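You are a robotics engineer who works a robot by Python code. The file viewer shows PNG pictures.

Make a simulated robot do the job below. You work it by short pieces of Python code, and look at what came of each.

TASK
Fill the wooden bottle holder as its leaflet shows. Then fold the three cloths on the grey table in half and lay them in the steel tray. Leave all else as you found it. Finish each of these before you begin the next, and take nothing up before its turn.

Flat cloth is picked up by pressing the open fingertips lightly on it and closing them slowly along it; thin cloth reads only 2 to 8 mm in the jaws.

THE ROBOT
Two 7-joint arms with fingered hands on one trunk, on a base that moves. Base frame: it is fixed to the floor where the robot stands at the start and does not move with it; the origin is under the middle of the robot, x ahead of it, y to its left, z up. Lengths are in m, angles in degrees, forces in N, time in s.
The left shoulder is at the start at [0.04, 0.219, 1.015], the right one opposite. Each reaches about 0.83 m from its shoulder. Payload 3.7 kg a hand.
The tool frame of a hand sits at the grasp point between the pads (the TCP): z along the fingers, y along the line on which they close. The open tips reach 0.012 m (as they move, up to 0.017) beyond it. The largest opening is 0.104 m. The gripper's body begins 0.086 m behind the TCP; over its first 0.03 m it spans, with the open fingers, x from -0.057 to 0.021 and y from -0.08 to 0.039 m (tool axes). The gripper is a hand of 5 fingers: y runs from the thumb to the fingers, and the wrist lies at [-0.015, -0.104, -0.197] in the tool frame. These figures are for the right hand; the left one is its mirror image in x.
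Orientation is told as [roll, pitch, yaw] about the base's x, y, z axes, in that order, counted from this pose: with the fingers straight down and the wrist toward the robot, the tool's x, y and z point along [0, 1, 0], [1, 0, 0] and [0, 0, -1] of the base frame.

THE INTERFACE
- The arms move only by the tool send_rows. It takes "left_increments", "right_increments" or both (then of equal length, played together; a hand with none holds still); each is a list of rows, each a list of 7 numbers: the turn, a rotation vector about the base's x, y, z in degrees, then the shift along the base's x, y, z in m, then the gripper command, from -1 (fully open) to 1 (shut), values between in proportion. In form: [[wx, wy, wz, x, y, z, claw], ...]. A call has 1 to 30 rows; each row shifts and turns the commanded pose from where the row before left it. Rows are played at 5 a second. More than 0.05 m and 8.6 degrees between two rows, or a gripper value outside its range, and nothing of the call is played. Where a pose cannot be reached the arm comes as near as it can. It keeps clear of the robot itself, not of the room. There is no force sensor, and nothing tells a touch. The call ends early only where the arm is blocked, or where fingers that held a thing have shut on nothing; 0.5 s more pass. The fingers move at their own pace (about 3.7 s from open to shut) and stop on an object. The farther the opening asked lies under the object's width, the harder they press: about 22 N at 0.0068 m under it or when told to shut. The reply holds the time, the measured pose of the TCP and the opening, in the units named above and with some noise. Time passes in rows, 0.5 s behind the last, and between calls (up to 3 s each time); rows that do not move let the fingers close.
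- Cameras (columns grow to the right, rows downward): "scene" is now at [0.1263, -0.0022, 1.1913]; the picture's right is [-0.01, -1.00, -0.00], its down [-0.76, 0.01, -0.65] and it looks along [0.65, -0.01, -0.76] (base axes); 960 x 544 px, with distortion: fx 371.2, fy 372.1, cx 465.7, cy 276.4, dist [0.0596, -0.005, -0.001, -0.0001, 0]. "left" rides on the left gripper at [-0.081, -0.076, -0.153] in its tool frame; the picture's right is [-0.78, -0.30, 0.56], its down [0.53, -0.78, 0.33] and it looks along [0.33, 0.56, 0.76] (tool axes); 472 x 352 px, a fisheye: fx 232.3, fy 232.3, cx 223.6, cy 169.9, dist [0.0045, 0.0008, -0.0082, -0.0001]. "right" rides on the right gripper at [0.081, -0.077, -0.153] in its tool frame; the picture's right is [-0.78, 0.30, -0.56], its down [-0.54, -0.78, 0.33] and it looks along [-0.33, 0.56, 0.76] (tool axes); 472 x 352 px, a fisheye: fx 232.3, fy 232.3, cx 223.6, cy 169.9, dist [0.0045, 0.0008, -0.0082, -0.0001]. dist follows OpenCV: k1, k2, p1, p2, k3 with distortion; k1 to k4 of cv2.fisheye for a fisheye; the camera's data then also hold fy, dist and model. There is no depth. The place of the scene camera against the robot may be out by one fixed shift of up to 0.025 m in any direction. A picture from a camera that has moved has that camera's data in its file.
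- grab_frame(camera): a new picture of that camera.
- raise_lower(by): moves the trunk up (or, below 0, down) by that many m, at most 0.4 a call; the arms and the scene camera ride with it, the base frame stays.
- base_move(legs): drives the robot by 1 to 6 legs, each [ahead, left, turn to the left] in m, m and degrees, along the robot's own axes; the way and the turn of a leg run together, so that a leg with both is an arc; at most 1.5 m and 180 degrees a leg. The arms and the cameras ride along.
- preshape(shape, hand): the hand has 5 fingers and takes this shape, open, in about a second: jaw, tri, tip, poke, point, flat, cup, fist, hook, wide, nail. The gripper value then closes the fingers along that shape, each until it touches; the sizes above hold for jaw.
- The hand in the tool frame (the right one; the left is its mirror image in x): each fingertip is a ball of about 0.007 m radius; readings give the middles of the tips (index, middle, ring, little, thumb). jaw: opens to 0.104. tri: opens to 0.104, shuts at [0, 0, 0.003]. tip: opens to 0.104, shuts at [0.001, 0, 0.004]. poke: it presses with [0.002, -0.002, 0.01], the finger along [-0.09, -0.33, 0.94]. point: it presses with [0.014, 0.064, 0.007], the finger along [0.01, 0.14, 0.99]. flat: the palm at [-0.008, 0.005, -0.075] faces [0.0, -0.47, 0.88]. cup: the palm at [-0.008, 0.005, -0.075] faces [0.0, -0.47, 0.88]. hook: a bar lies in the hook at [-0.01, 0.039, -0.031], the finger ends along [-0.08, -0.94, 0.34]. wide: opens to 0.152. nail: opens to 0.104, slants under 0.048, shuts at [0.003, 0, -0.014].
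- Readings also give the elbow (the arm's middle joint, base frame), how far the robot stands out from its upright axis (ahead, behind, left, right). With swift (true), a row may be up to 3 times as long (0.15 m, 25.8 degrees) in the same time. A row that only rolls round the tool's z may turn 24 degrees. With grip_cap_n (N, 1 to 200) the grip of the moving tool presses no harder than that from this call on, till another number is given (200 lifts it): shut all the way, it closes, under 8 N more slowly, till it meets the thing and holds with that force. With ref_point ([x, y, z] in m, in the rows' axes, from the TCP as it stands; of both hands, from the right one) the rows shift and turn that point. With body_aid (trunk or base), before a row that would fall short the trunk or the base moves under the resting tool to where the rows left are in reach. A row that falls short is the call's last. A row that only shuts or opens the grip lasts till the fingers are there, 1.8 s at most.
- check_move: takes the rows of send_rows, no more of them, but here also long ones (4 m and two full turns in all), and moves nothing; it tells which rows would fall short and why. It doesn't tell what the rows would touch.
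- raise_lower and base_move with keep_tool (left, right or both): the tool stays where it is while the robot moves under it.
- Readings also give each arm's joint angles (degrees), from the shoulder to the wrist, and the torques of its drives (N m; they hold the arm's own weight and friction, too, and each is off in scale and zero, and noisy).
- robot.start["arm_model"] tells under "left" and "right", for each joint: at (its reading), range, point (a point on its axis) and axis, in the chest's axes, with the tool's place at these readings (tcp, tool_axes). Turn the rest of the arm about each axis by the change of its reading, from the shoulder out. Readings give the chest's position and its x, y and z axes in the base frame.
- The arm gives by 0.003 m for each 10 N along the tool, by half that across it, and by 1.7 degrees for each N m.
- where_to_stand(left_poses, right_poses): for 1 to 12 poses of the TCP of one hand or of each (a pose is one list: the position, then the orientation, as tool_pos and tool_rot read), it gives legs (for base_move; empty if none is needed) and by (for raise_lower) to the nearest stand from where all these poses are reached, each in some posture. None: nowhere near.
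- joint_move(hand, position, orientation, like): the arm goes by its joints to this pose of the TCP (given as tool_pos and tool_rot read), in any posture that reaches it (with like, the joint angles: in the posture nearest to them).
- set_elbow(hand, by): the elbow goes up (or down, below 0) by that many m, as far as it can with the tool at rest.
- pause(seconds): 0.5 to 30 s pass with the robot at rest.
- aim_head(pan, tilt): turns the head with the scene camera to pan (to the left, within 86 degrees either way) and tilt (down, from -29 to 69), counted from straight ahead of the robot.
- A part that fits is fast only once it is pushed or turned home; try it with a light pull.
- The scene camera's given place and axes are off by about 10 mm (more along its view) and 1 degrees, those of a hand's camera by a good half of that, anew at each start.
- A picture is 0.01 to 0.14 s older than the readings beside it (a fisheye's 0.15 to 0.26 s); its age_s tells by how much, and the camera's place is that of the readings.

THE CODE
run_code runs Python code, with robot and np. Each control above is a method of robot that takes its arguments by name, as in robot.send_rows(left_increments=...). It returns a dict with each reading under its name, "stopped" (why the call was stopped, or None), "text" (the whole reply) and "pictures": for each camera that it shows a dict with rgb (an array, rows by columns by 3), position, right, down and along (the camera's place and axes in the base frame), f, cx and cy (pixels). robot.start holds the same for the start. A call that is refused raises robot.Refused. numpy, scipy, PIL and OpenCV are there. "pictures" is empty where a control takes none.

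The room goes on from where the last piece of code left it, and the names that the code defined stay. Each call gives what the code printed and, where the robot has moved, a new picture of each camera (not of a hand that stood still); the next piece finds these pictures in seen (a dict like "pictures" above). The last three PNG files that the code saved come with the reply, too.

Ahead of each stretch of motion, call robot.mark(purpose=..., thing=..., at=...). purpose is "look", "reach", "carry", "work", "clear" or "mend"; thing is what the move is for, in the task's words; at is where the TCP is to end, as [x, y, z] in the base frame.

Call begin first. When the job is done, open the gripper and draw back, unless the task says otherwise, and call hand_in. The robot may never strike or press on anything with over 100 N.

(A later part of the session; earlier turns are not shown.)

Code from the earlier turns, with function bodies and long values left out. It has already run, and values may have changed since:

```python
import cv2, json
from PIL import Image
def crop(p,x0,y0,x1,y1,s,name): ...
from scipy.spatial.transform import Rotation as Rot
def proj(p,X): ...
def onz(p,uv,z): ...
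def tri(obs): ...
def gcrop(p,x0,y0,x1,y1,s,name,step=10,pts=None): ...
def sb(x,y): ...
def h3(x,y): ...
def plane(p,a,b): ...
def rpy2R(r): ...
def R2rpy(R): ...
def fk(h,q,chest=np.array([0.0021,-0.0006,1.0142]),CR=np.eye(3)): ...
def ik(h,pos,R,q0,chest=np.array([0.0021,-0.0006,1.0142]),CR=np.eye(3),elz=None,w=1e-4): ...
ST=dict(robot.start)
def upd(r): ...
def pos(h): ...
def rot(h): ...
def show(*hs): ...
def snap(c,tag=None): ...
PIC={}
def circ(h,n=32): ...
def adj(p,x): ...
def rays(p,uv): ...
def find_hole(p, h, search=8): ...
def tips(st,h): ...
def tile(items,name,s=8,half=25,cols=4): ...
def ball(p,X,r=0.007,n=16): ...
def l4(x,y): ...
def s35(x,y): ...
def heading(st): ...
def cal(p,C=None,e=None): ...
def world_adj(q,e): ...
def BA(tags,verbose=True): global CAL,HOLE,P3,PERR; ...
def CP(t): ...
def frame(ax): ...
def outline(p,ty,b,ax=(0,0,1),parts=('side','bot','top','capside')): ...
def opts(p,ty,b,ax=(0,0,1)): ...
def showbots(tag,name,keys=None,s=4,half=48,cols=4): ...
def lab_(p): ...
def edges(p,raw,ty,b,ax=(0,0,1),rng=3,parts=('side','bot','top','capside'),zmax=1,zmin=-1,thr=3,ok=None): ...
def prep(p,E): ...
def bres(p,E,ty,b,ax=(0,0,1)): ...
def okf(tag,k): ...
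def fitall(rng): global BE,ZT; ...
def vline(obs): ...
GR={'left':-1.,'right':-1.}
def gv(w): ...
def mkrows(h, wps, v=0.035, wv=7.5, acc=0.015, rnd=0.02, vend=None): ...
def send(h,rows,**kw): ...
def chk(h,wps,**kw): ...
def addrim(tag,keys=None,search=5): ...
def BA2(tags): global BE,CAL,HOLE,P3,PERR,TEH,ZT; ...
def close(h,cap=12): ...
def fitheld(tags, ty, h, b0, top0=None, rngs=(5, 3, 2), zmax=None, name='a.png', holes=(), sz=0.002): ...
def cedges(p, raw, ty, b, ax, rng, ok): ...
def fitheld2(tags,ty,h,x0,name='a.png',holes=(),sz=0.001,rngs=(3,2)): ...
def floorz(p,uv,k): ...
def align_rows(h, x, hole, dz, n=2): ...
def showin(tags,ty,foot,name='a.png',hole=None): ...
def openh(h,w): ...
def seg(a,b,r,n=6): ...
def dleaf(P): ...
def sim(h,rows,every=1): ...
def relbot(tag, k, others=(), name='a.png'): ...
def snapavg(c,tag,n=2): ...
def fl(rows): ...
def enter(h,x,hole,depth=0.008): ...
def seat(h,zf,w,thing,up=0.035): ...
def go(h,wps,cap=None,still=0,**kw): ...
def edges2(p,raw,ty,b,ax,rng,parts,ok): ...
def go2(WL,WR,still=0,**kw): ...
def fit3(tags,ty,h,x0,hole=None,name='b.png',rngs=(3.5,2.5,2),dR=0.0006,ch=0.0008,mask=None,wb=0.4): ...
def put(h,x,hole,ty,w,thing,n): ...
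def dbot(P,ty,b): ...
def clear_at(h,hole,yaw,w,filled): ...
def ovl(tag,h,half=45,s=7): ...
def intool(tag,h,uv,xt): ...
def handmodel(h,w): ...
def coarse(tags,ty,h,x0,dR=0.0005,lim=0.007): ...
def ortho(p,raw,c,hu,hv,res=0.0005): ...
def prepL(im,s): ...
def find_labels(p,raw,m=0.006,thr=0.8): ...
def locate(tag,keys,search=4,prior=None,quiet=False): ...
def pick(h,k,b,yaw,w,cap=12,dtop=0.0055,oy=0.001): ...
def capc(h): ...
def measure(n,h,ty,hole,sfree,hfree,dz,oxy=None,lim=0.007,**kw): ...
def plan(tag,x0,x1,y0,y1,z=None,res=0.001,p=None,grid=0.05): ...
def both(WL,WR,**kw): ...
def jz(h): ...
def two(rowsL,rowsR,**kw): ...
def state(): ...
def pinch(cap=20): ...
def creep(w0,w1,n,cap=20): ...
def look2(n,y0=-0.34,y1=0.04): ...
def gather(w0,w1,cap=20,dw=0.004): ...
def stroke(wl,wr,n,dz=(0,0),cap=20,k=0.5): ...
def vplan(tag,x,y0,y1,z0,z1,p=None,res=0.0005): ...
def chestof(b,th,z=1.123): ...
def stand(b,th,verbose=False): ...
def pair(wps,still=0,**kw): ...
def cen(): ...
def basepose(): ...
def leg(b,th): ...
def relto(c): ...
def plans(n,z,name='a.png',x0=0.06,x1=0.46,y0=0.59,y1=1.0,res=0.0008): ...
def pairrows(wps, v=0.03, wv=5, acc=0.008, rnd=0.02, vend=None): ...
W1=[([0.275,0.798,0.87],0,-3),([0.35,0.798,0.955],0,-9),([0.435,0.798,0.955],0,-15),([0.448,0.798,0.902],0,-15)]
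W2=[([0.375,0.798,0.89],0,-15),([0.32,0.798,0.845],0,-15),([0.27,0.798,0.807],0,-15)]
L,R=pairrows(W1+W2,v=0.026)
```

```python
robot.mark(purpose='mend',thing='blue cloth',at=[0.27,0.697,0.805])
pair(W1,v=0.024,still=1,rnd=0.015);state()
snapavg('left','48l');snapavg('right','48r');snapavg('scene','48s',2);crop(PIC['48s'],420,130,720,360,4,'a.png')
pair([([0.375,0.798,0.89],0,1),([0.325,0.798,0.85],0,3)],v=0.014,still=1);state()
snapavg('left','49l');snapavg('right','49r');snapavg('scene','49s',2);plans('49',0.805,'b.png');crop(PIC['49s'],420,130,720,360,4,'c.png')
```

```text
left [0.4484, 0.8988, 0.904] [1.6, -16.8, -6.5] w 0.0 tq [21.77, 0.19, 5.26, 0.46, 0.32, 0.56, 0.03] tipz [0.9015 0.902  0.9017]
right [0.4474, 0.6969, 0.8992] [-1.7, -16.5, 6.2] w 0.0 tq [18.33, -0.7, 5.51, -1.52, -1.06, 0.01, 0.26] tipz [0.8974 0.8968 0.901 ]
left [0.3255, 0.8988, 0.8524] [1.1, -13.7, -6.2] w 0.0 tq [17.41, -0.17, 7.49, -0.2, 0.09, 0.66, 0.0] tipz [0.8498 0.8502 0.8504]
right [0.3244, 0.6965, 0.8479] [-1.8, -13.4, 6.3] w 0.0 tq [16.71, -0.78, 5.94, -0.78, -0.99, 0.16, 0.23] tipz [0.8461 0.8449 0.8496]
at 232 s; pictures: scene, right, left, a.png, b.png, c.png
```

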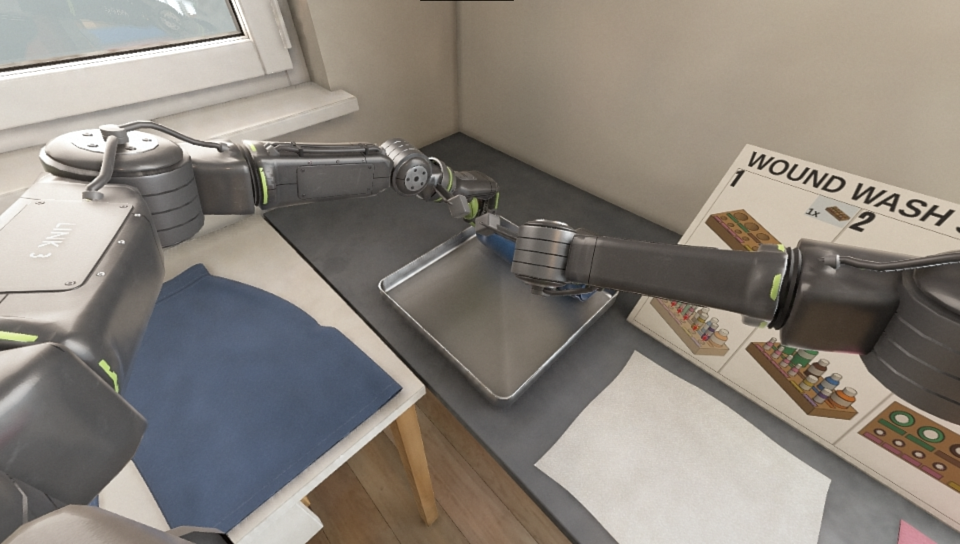

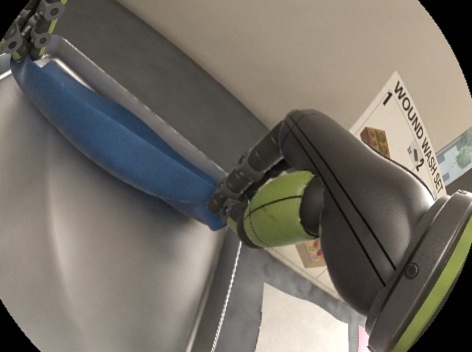

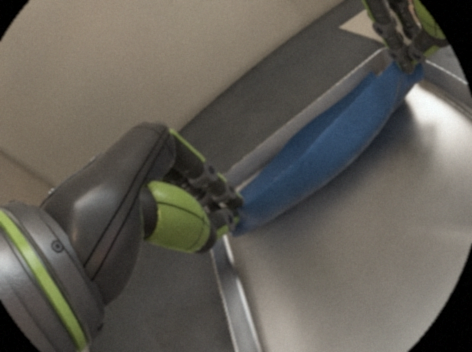

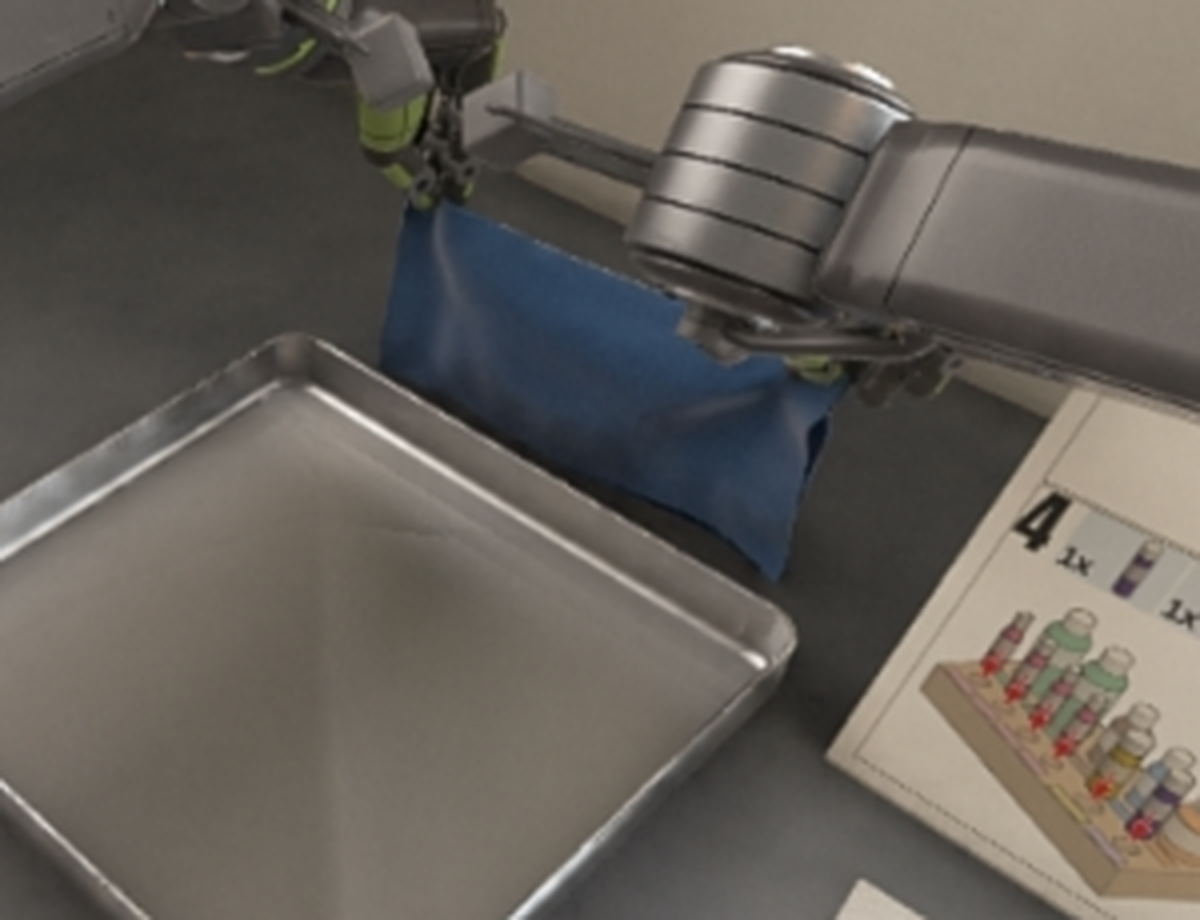

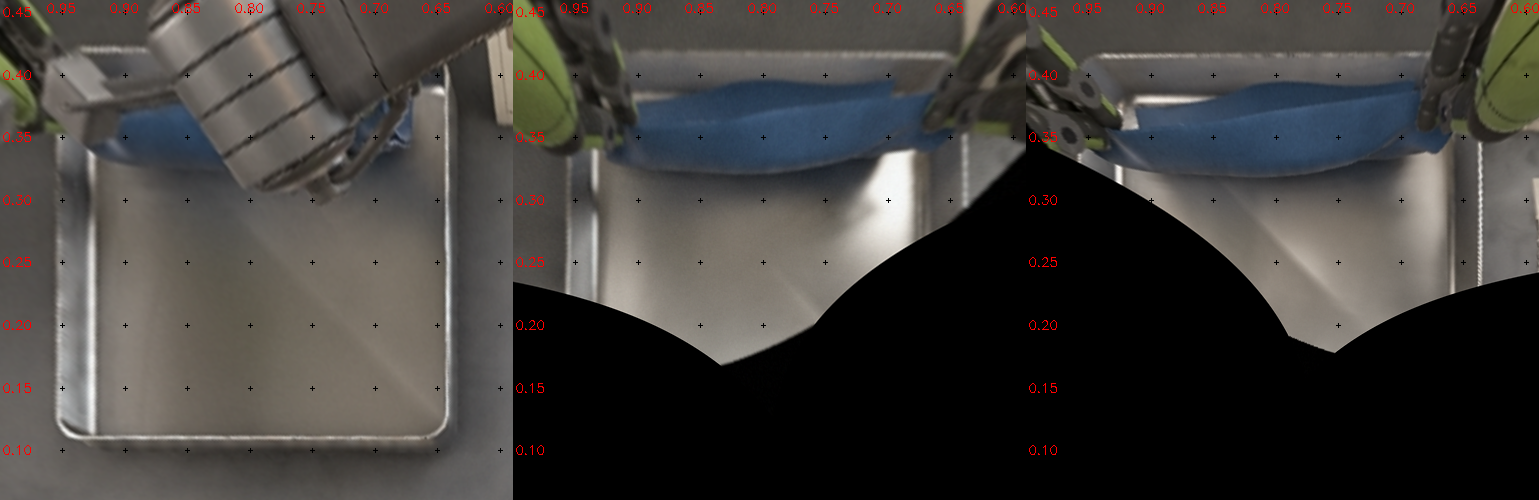

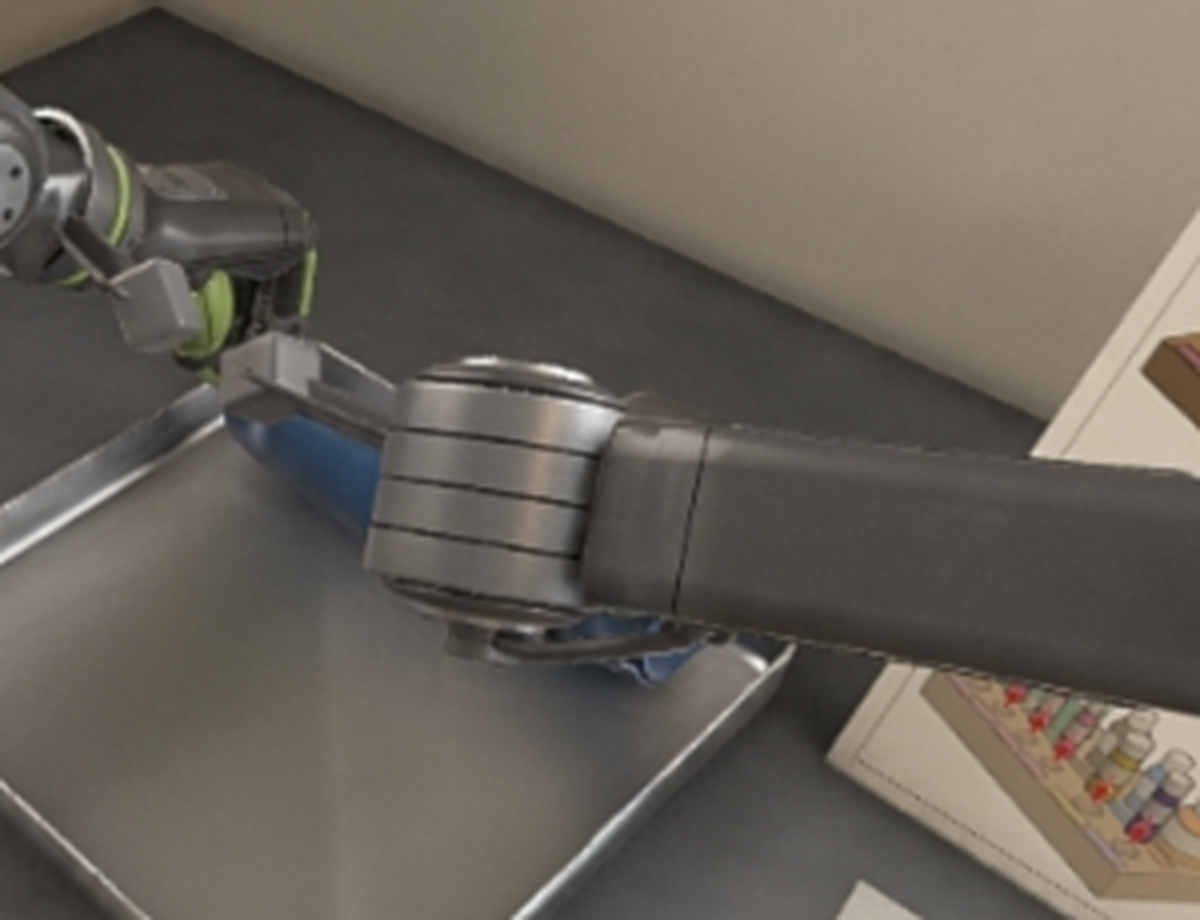

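```python
pair([([0.288,0.798,0.825],0,3),([0.265,0.798,0.806],0,4)],v=0.012,still=1);state()
snapavg('left','50l',3);snapavg('right','50r',3);snapavg('scene','50s',2)
def plans2(n,z,name='a.png',x0=0.2,x1=0.44,y0=0.62,y1=0.98,res=0.0005,cams='lr',gain=1.5):
    P={'s':lambda:CP(n+'s'),'l':lambda:cal(PIC[n+'l']),'r':lambda:cal(PIC[n+'r'],None,np.r_[0,0,.003,0,0,0])}
    Image.fromarray(np.clip(np.hstack([plan(n+c,x0,x1,y0,y1,z,res,p=P[c]()) for c in cams])*float(gain),0,255).astype(np.uint8)).save(name)
plans2('50',0.786)
```

```text
left [0.2652, 0.8995, 0.8091] [0.9, -9.8, -6.2] w 0.0 tq [15.43, 0.56, 6.33, 0.05, 0.08, 0.63, -0.05] tipz [0.8062 0.8067 0.8075]
right [0.2639, 0.6963, 0.8045] [-1.2, -9.2, 6.0] w 0.0 tq [14.8, -1.74, 5.88, -0.41, -0.94, 0.21, 0.29] tipz [0.8027 0.8006 0.8059]
at 234 s; pictures: scene, right, left, a.png
```

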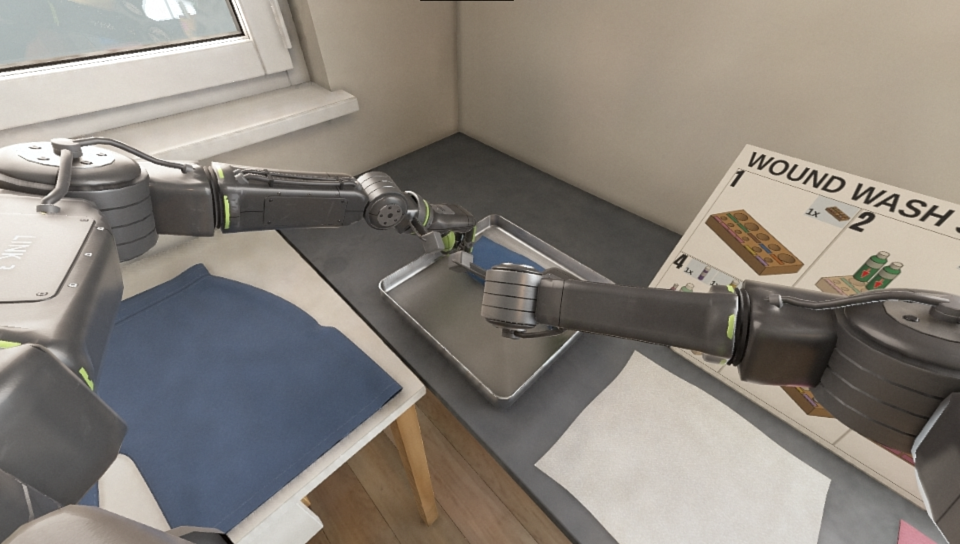

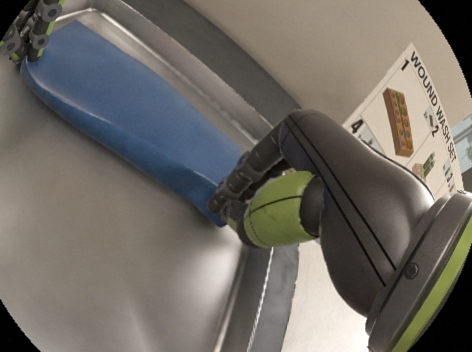

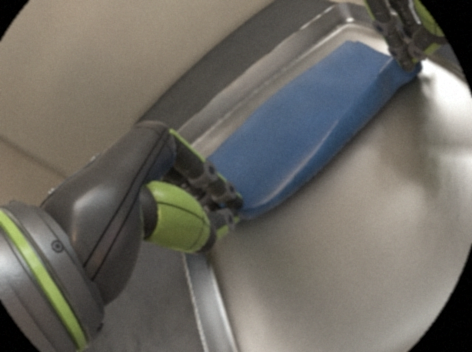

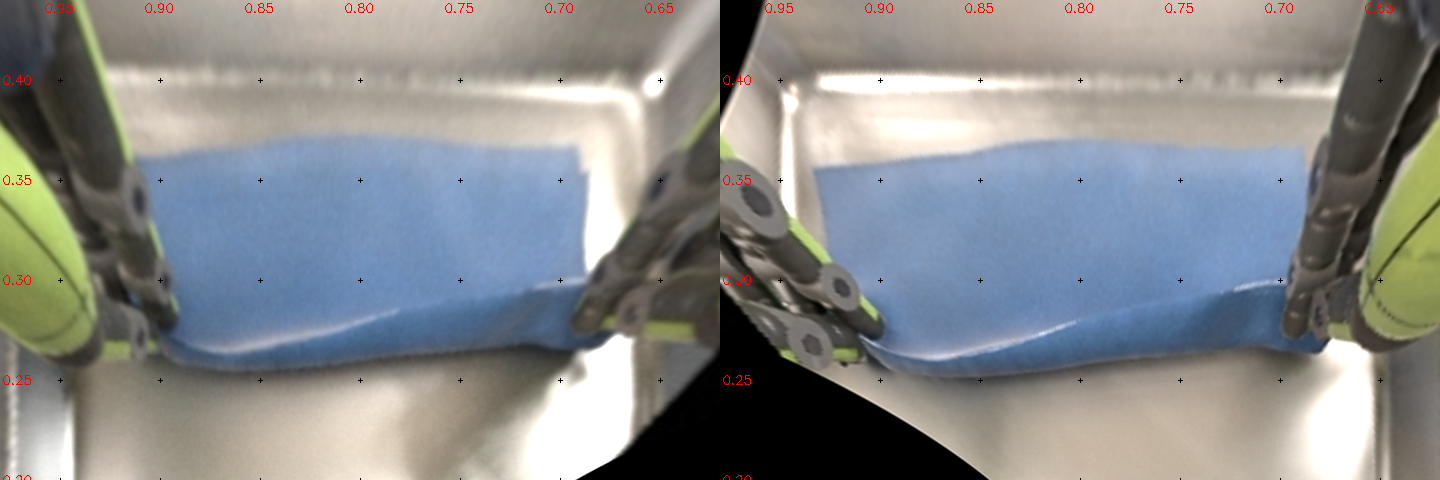

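```python
state()
```

```text
left [0.2652, 0.8995, 0.8091] [0.9, -9.8, -6.2] w 0.0 tq [15.43, 0.56, 6.33, 0.05, 0.08, 0.63, -0.05] tipz [0.8062 0.8067 0.8075]
right [0.2639, 0.6963, 0.8045] [-1.2, -9.2, 6.0] w 0.0 tq [14.8, -1.74, 5.88, -0.41, -0.94, 0.21, 0.29] tipz [0.8027 0.8006 0.8059]
at 234 s; pictures: none, as the robot has not moved
```

```python
snapavg('left','51l');snapavg('right','51r');snapavg('scene','51s')
Image.fromarray(PIC['51s']['rgb']).save('a.png')
Image.fromarray(np.hstack([cv2.resize(PIC['51'+c]['rgb'],None,fx=2,fy=2,interpolation=cv2.INTER_CUBIC) for c in 'lr'])).save('b.png')
plans2('51',0.786,'c.png',x0=0.08,x1=0.44,res=0.0006,cams='slr')
```

```text
at 234 s; pictures: a.png, b.png, c.png
```

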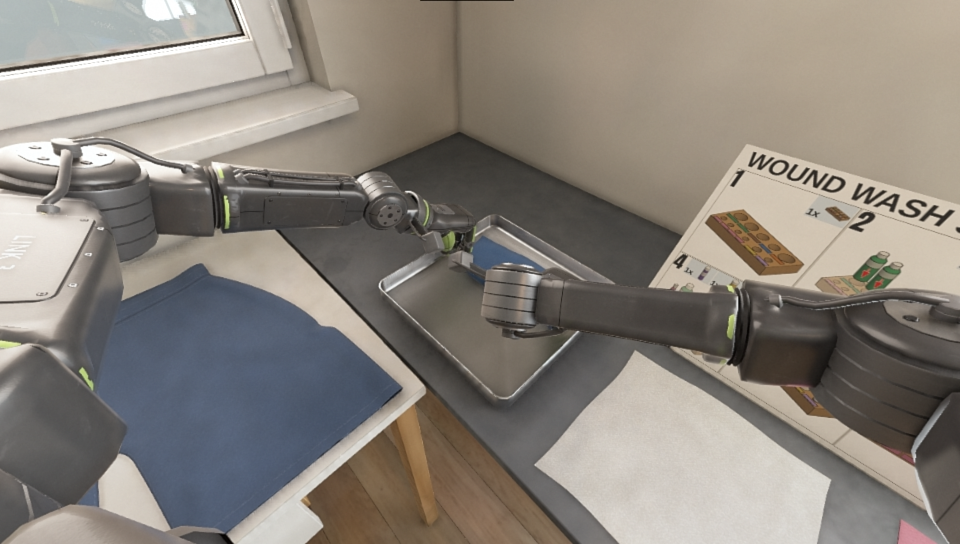

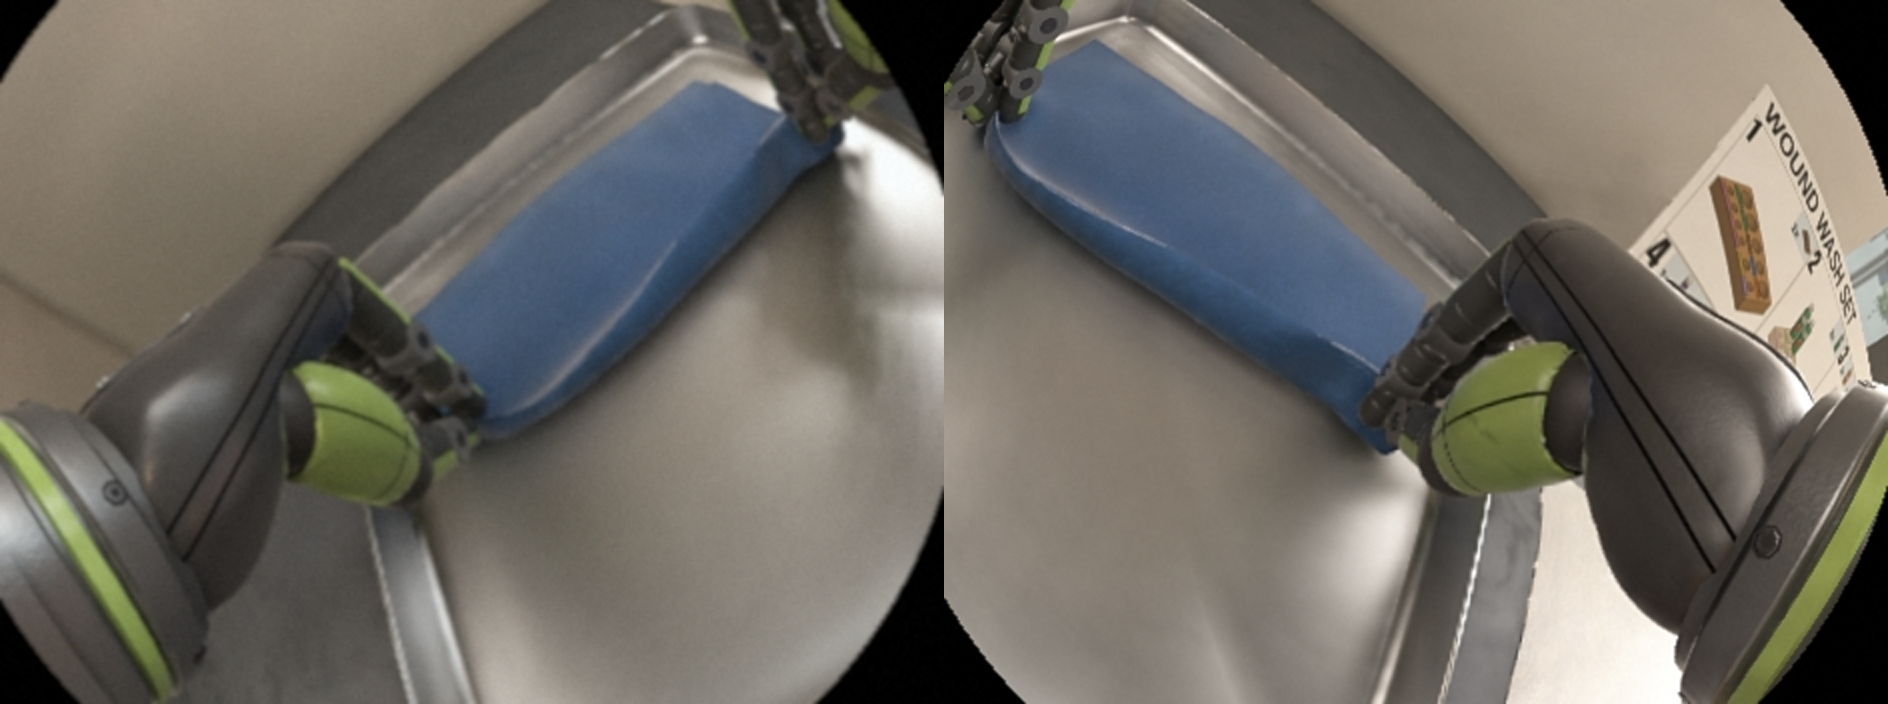

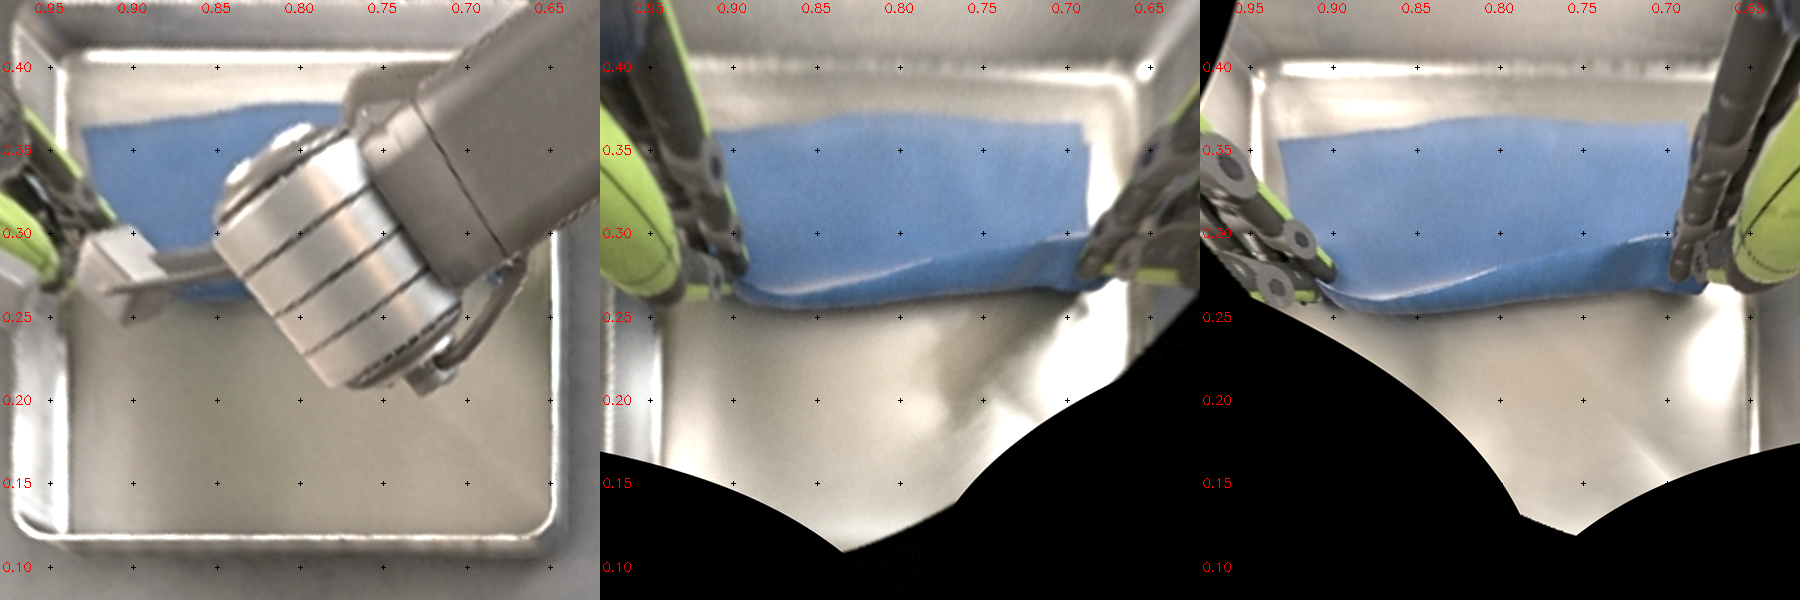

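```python
robot.mark(purpose='clear',thing='blue cloth',at=[0.225,0.8,0.89])
def relrows(sg):
    ws=[0,0,0.006,0.012,0.018,0.024,0.03,0.032,0.034,0.036,0.036,0.036,0.036,0.036,0.036]
    dx=[-.004,-.005,-.004,-.003,-.003,-.003,-.003,-.004,-.005,-.004,-.002,0,0,0,0]
    dz=[0,0,0,0,0,0,0,.003,.008,.014,.02,.02,.014,.007,0]
    return [[0,0,0,sg*x,0,z,gv(w)] for x,z,w in zip(dx,dz,ws)]
L=relrows(1);R=relrows(1)
print(robot.check_move(left_increments=fl(L),right_increments=fl(R))['text'][:400])
r=two(L,R);print(r['stopped']);state()
snapavg('left','52l');snapavg('right','52r');snapavg('scene','52s')
Image.fromarray(np.hstack([cv2.resize(PIC['52'+c]['rgb'],None,fx=2,fy=2,interpolation=cv2.INTER_CUBIC) for c in 'lr'])).save('b.png')
plans2('52',0.786,'c.png',x0=0.08,x1=0.44,res=0.0006,cams='slr')
```

```text
every row is in reach
left fingertips at the last pose, as now bent (base frame): [[0.228, 0.891, 0.891], [0.228, 0.91, 0.892], [0.228, 0.927, 0.895], [0.23, 0.942, 0.907], [0.22, 0.9, 0.892]]
right fingertips at the last pose, as now bent (base frame): [[0.225, 0.701, 0.888], [0.237, 0.687, 0.886], [0.228, 0.669, 0.89], [0.229, 0.654, 0.903], [0.228, 0.692, 0.892]]
None
left [0.2259, 0.8994, 0.8949] [0.9, -9.8, -6.2] w 0.0354 tq [12.87, -0.88, 7.08, -0.09, -0.05, 0.52, -0.1] tipz [0.895  0.8955 0.8877]
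right [0.224, 0.697, 0.8905] [-1.1, -9.2, 6.0] w 0.0362 tq [14.19, -0.89, 6.61, -0.36, -0.94, 0.23, 0.21] tipz [0.8901 0.8908 0.883 ]
at 238 s; pictures: scene, right, left, b.png, c.png
```

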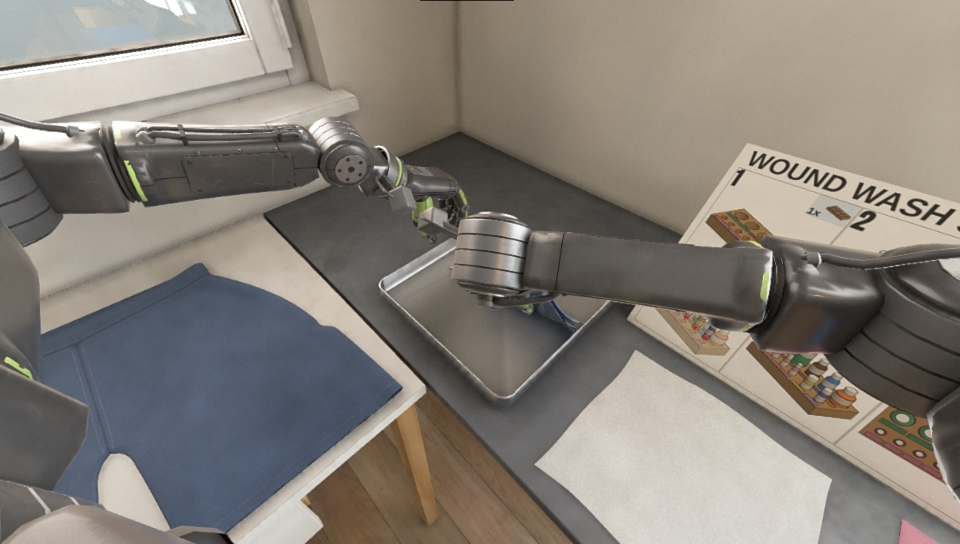

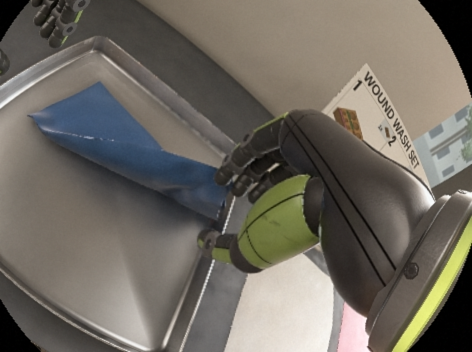

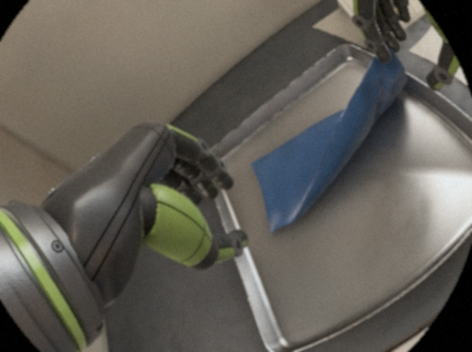

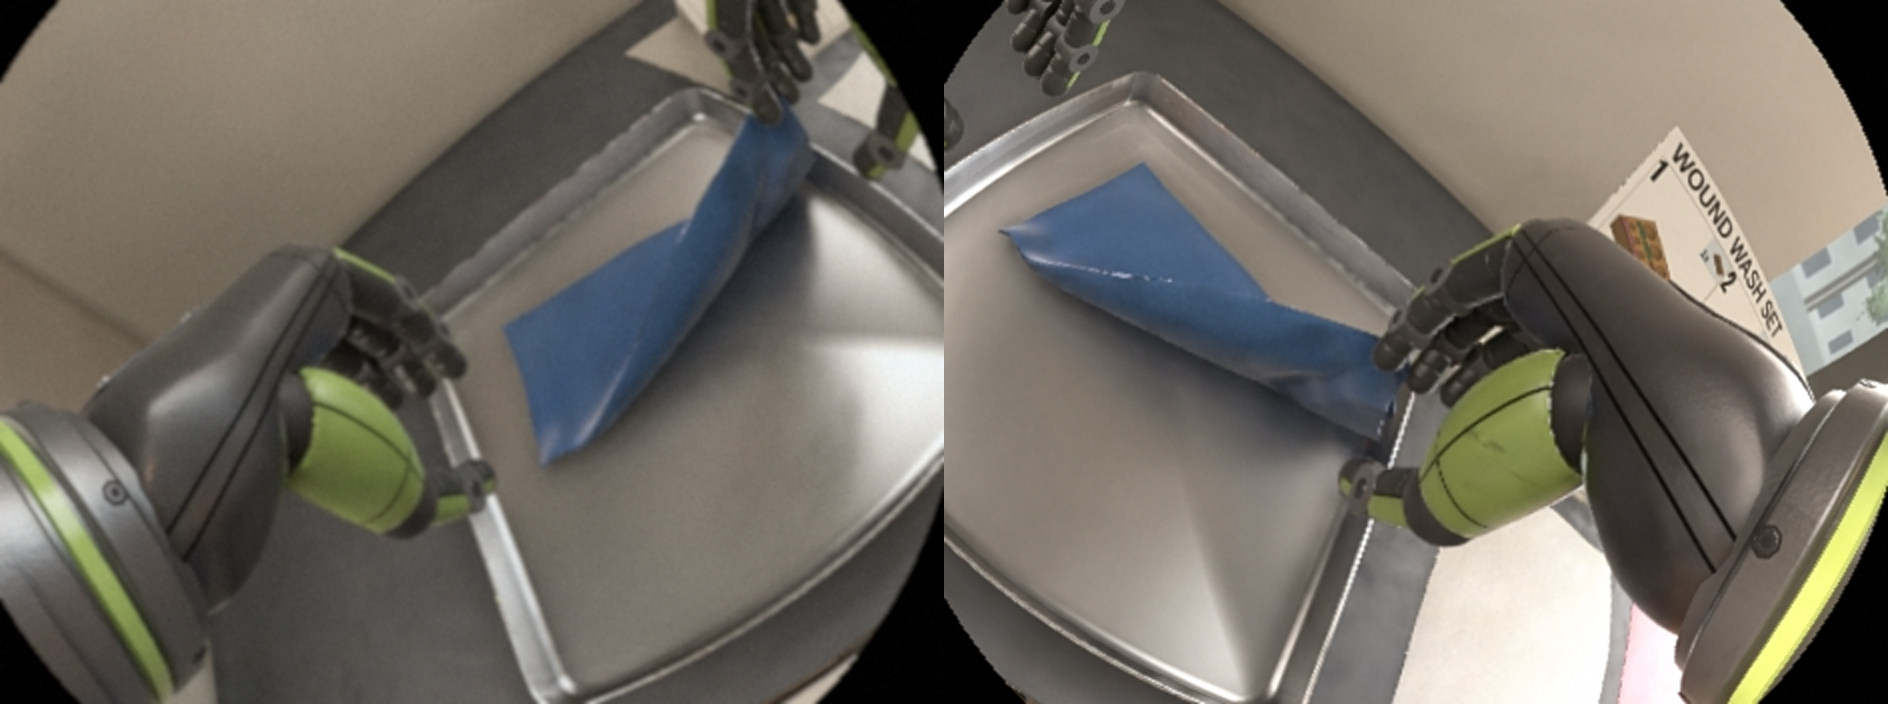

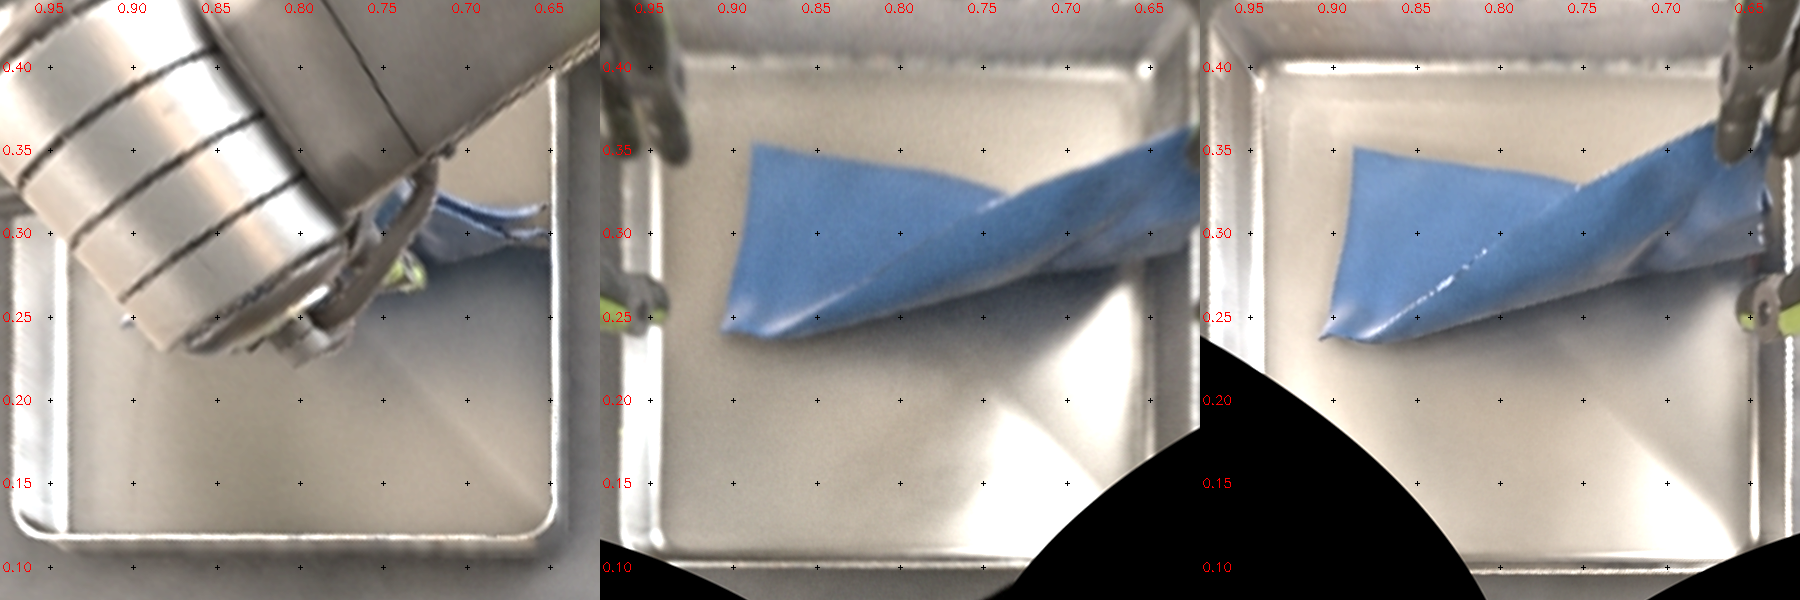

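```python
snapavg('left','52l',5);snapavg('right','52r',5);snapavg('scene','52s',3)
def zoom(tag,u0,v0,u1,v1,s,g=1.6,pts=None,p=None):
    im=cv2.resize(np.clip(PIC[tag]['rgb'][v0:v1,u0:u1]*float(g),0,255).astype(np.uint8),None,fx=s,fy=s,interpolation=cv2.INTER_CUBIC)
    if pts is not None:
        for k,u in enumerate(proj(p or cal(PIC[tag]),np.array(pts))):
            c=(int((u[0]-u0+.5)*s),int((u[1]-v0+.5)*s));cv2.drawMarker(im,c,(255,0,0),0,8,1);cv2.putText(im,str(k),c,0,0.5,(255,255,0),1)
    return im
T=tips(ST,'right');print(T)
Image.fromarray(np.hstack([zoom('52l',330,0,470,130,6,pts=T),zoom('52r',140,120,280,250,6,pts=T)])).save('a.png')
Image.fromarray(zoom('52s',470,250,630,370,6)).save('b.png')
```

```text
[[0.2492 0.7056 0.8901]
 [0.2509 0.6883 0.8908]
 [0.251  0.6714 0.8948]
 [0.2529 0.6574 0.9076]
 [0.199  0.6934 0.883 ]]
at 238 s; pictures: a.png, b.png
```

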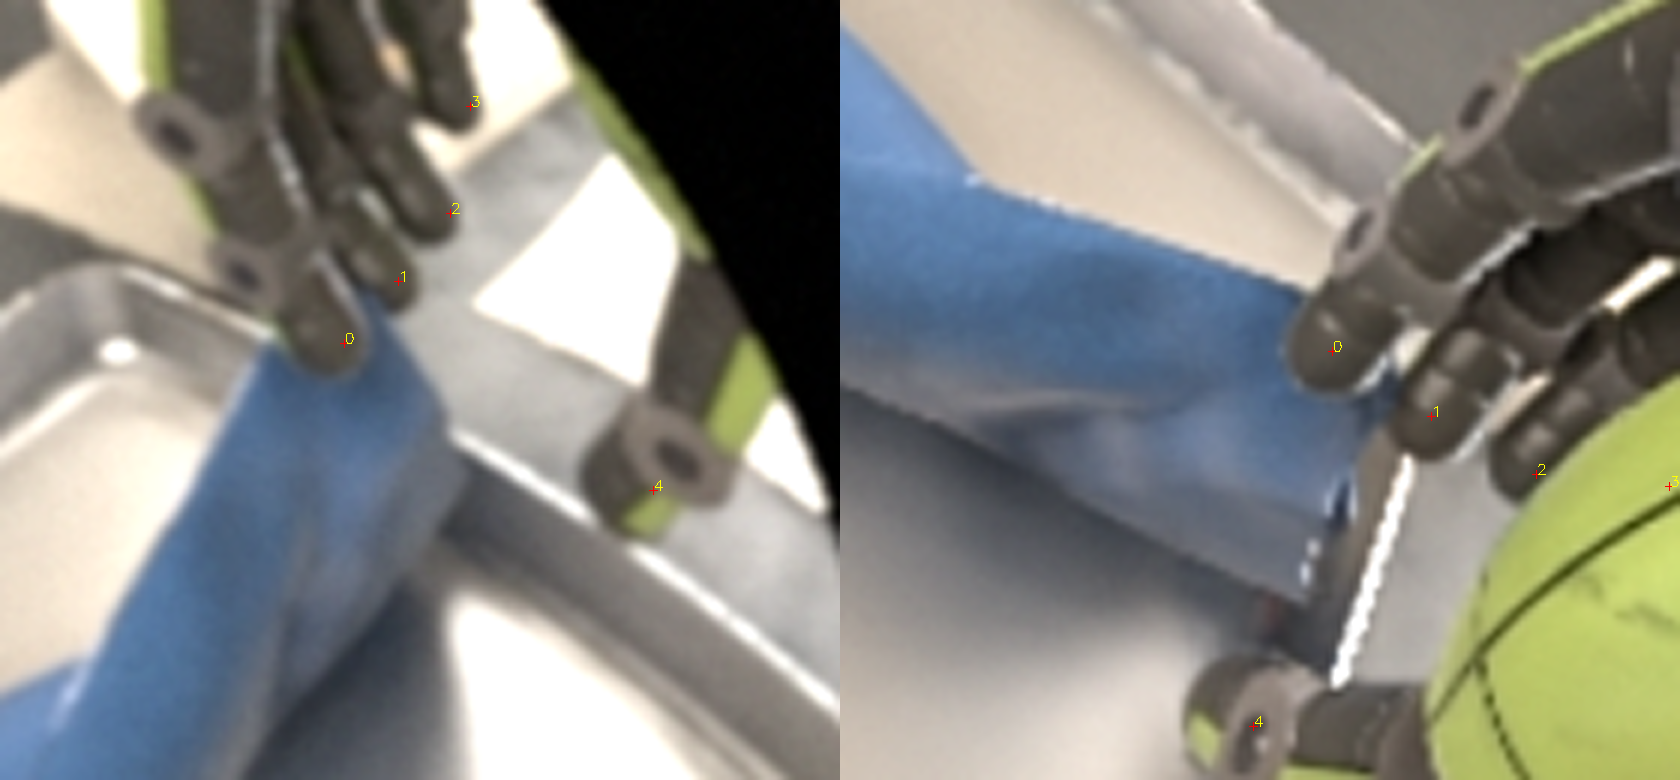

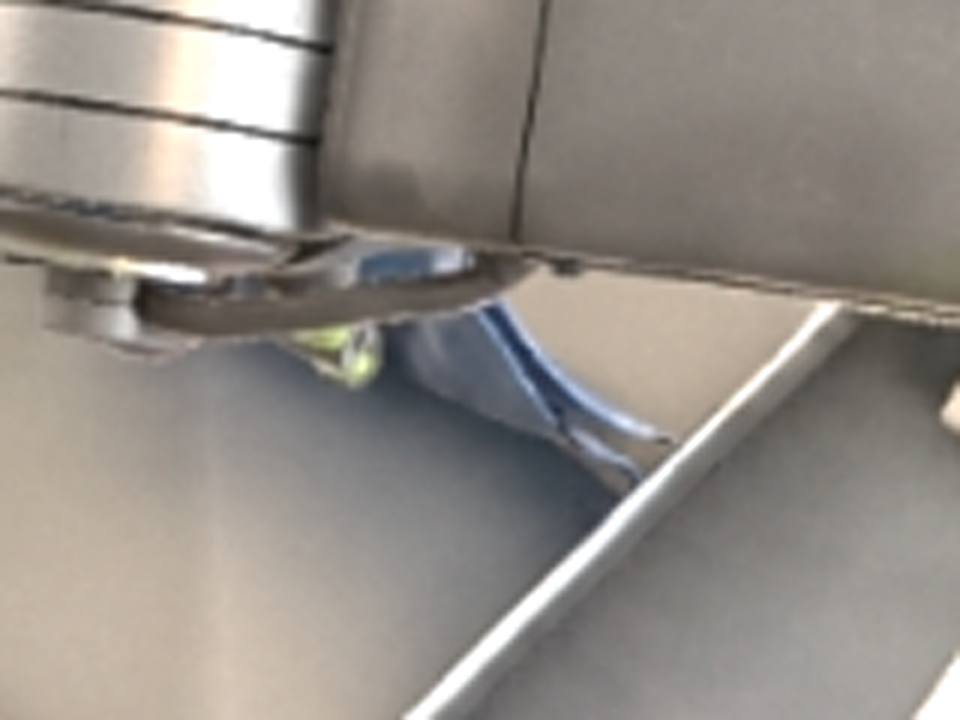

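```python
robot.mark(purpose='mend',thing='blue cloth',at=[0.236,0.887,0.812])
pr=pos('right');yr=rot('right')[:,1]
rr=ST['right_tool_rot'] if 'right_tool_rot' in ST else None
print([k for k in ST if k.startswith('right')])
WL=[([0.232,0.899,0.85],(0.5,-7,-6),0.032),([0.236,0.887,0.812],(0,-4,-6),0.03)]
L=mkrows('left',WL,v=0.015)
n=len(L)+1
L+=[[0,0,0,0,0,0,L[-1][6]]]
ws=np.interp(np.arange(1,n+1),[0,min(8,n-1)],[0.036,0]);w0=np.r_[0.036,ws[:-1]]
R=[[0,0,0,*(yr*(a-b)/2),gv(b)] for a,b in zip(w0,ws)]
print(n);print(robot.check_move(left_increments=fl(L),right_increments=fl(R))['text'][:200])
r=two(L,R,grip_cap_n=20);print(r['stopped']);state()
snapavg('left','53l',3);snapavg('right','53r',3);snapavg('scene','53s')
T=tips(ST,'left');print(T);print(tips(ST,'right'))
Image.fromarray(np.hstack([zoom('53l',180,150,320,280,6,pts=T),zoom('53r',0,20,140,150,6,pts=T)])).save('a.png')
plans2('53',0.786,'c.png',x0=0.14,x1=0.44,res=0.0006,cams='slr')
```

```text
['right_tool_pos', 'right_tool_rot', 'right_grip_width', 'right_shape', 'right_fingertips', 'right_joint angles', 'right_joint torques', 'right_elbow', "right joints allow a turn about the tool's z of"]
7
every row is in reach
left fingertips at the last pose, as now bent (base frame): [[0.26, 0.878, 0.809], [0.262, 0.895, 0.809], [0.263, 0.911, 0.813], [0.267, 0.927, 0.825], [0.21, 0.889, 0.806]]
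righ
None
left [0.235, 0.8862, 0.8116] [-0.3, -4.1, -6.2] w 0.0294 tq [15.88, 1.39, 6.93, 0.91, -0.05, 0.58, 0.06] tipz [0.8085 0.8093 0.8069]
right [0.2417, 0.699, 0.8937] [-0.9, -9.5, 5.9] w 0.0 tq [15.21, -0.56, 6.33, -0.55, -0.92, 0.22, 0.19] tipz [0.8902 0.8898 0.8883]
[[0.2568 0.878  0.8085]
 [0.2592 0.8944 0.8093]
 [0.2594 0.9113 0.8137]
 [0.2634 0.9266 0.8252]
 [0.2128 0.8884 0.8069]]
[[0.2446 0.7051 0.8902]
 [0.2463 0.6885 0.8898]
 [0.2438 0.6713 0.8936]
 [0.2457 0.6559 0.9066]
 [0.2353 0.699  0.8883]]
at 240 s; pictures: scene, right, left, a.png, c.png
```

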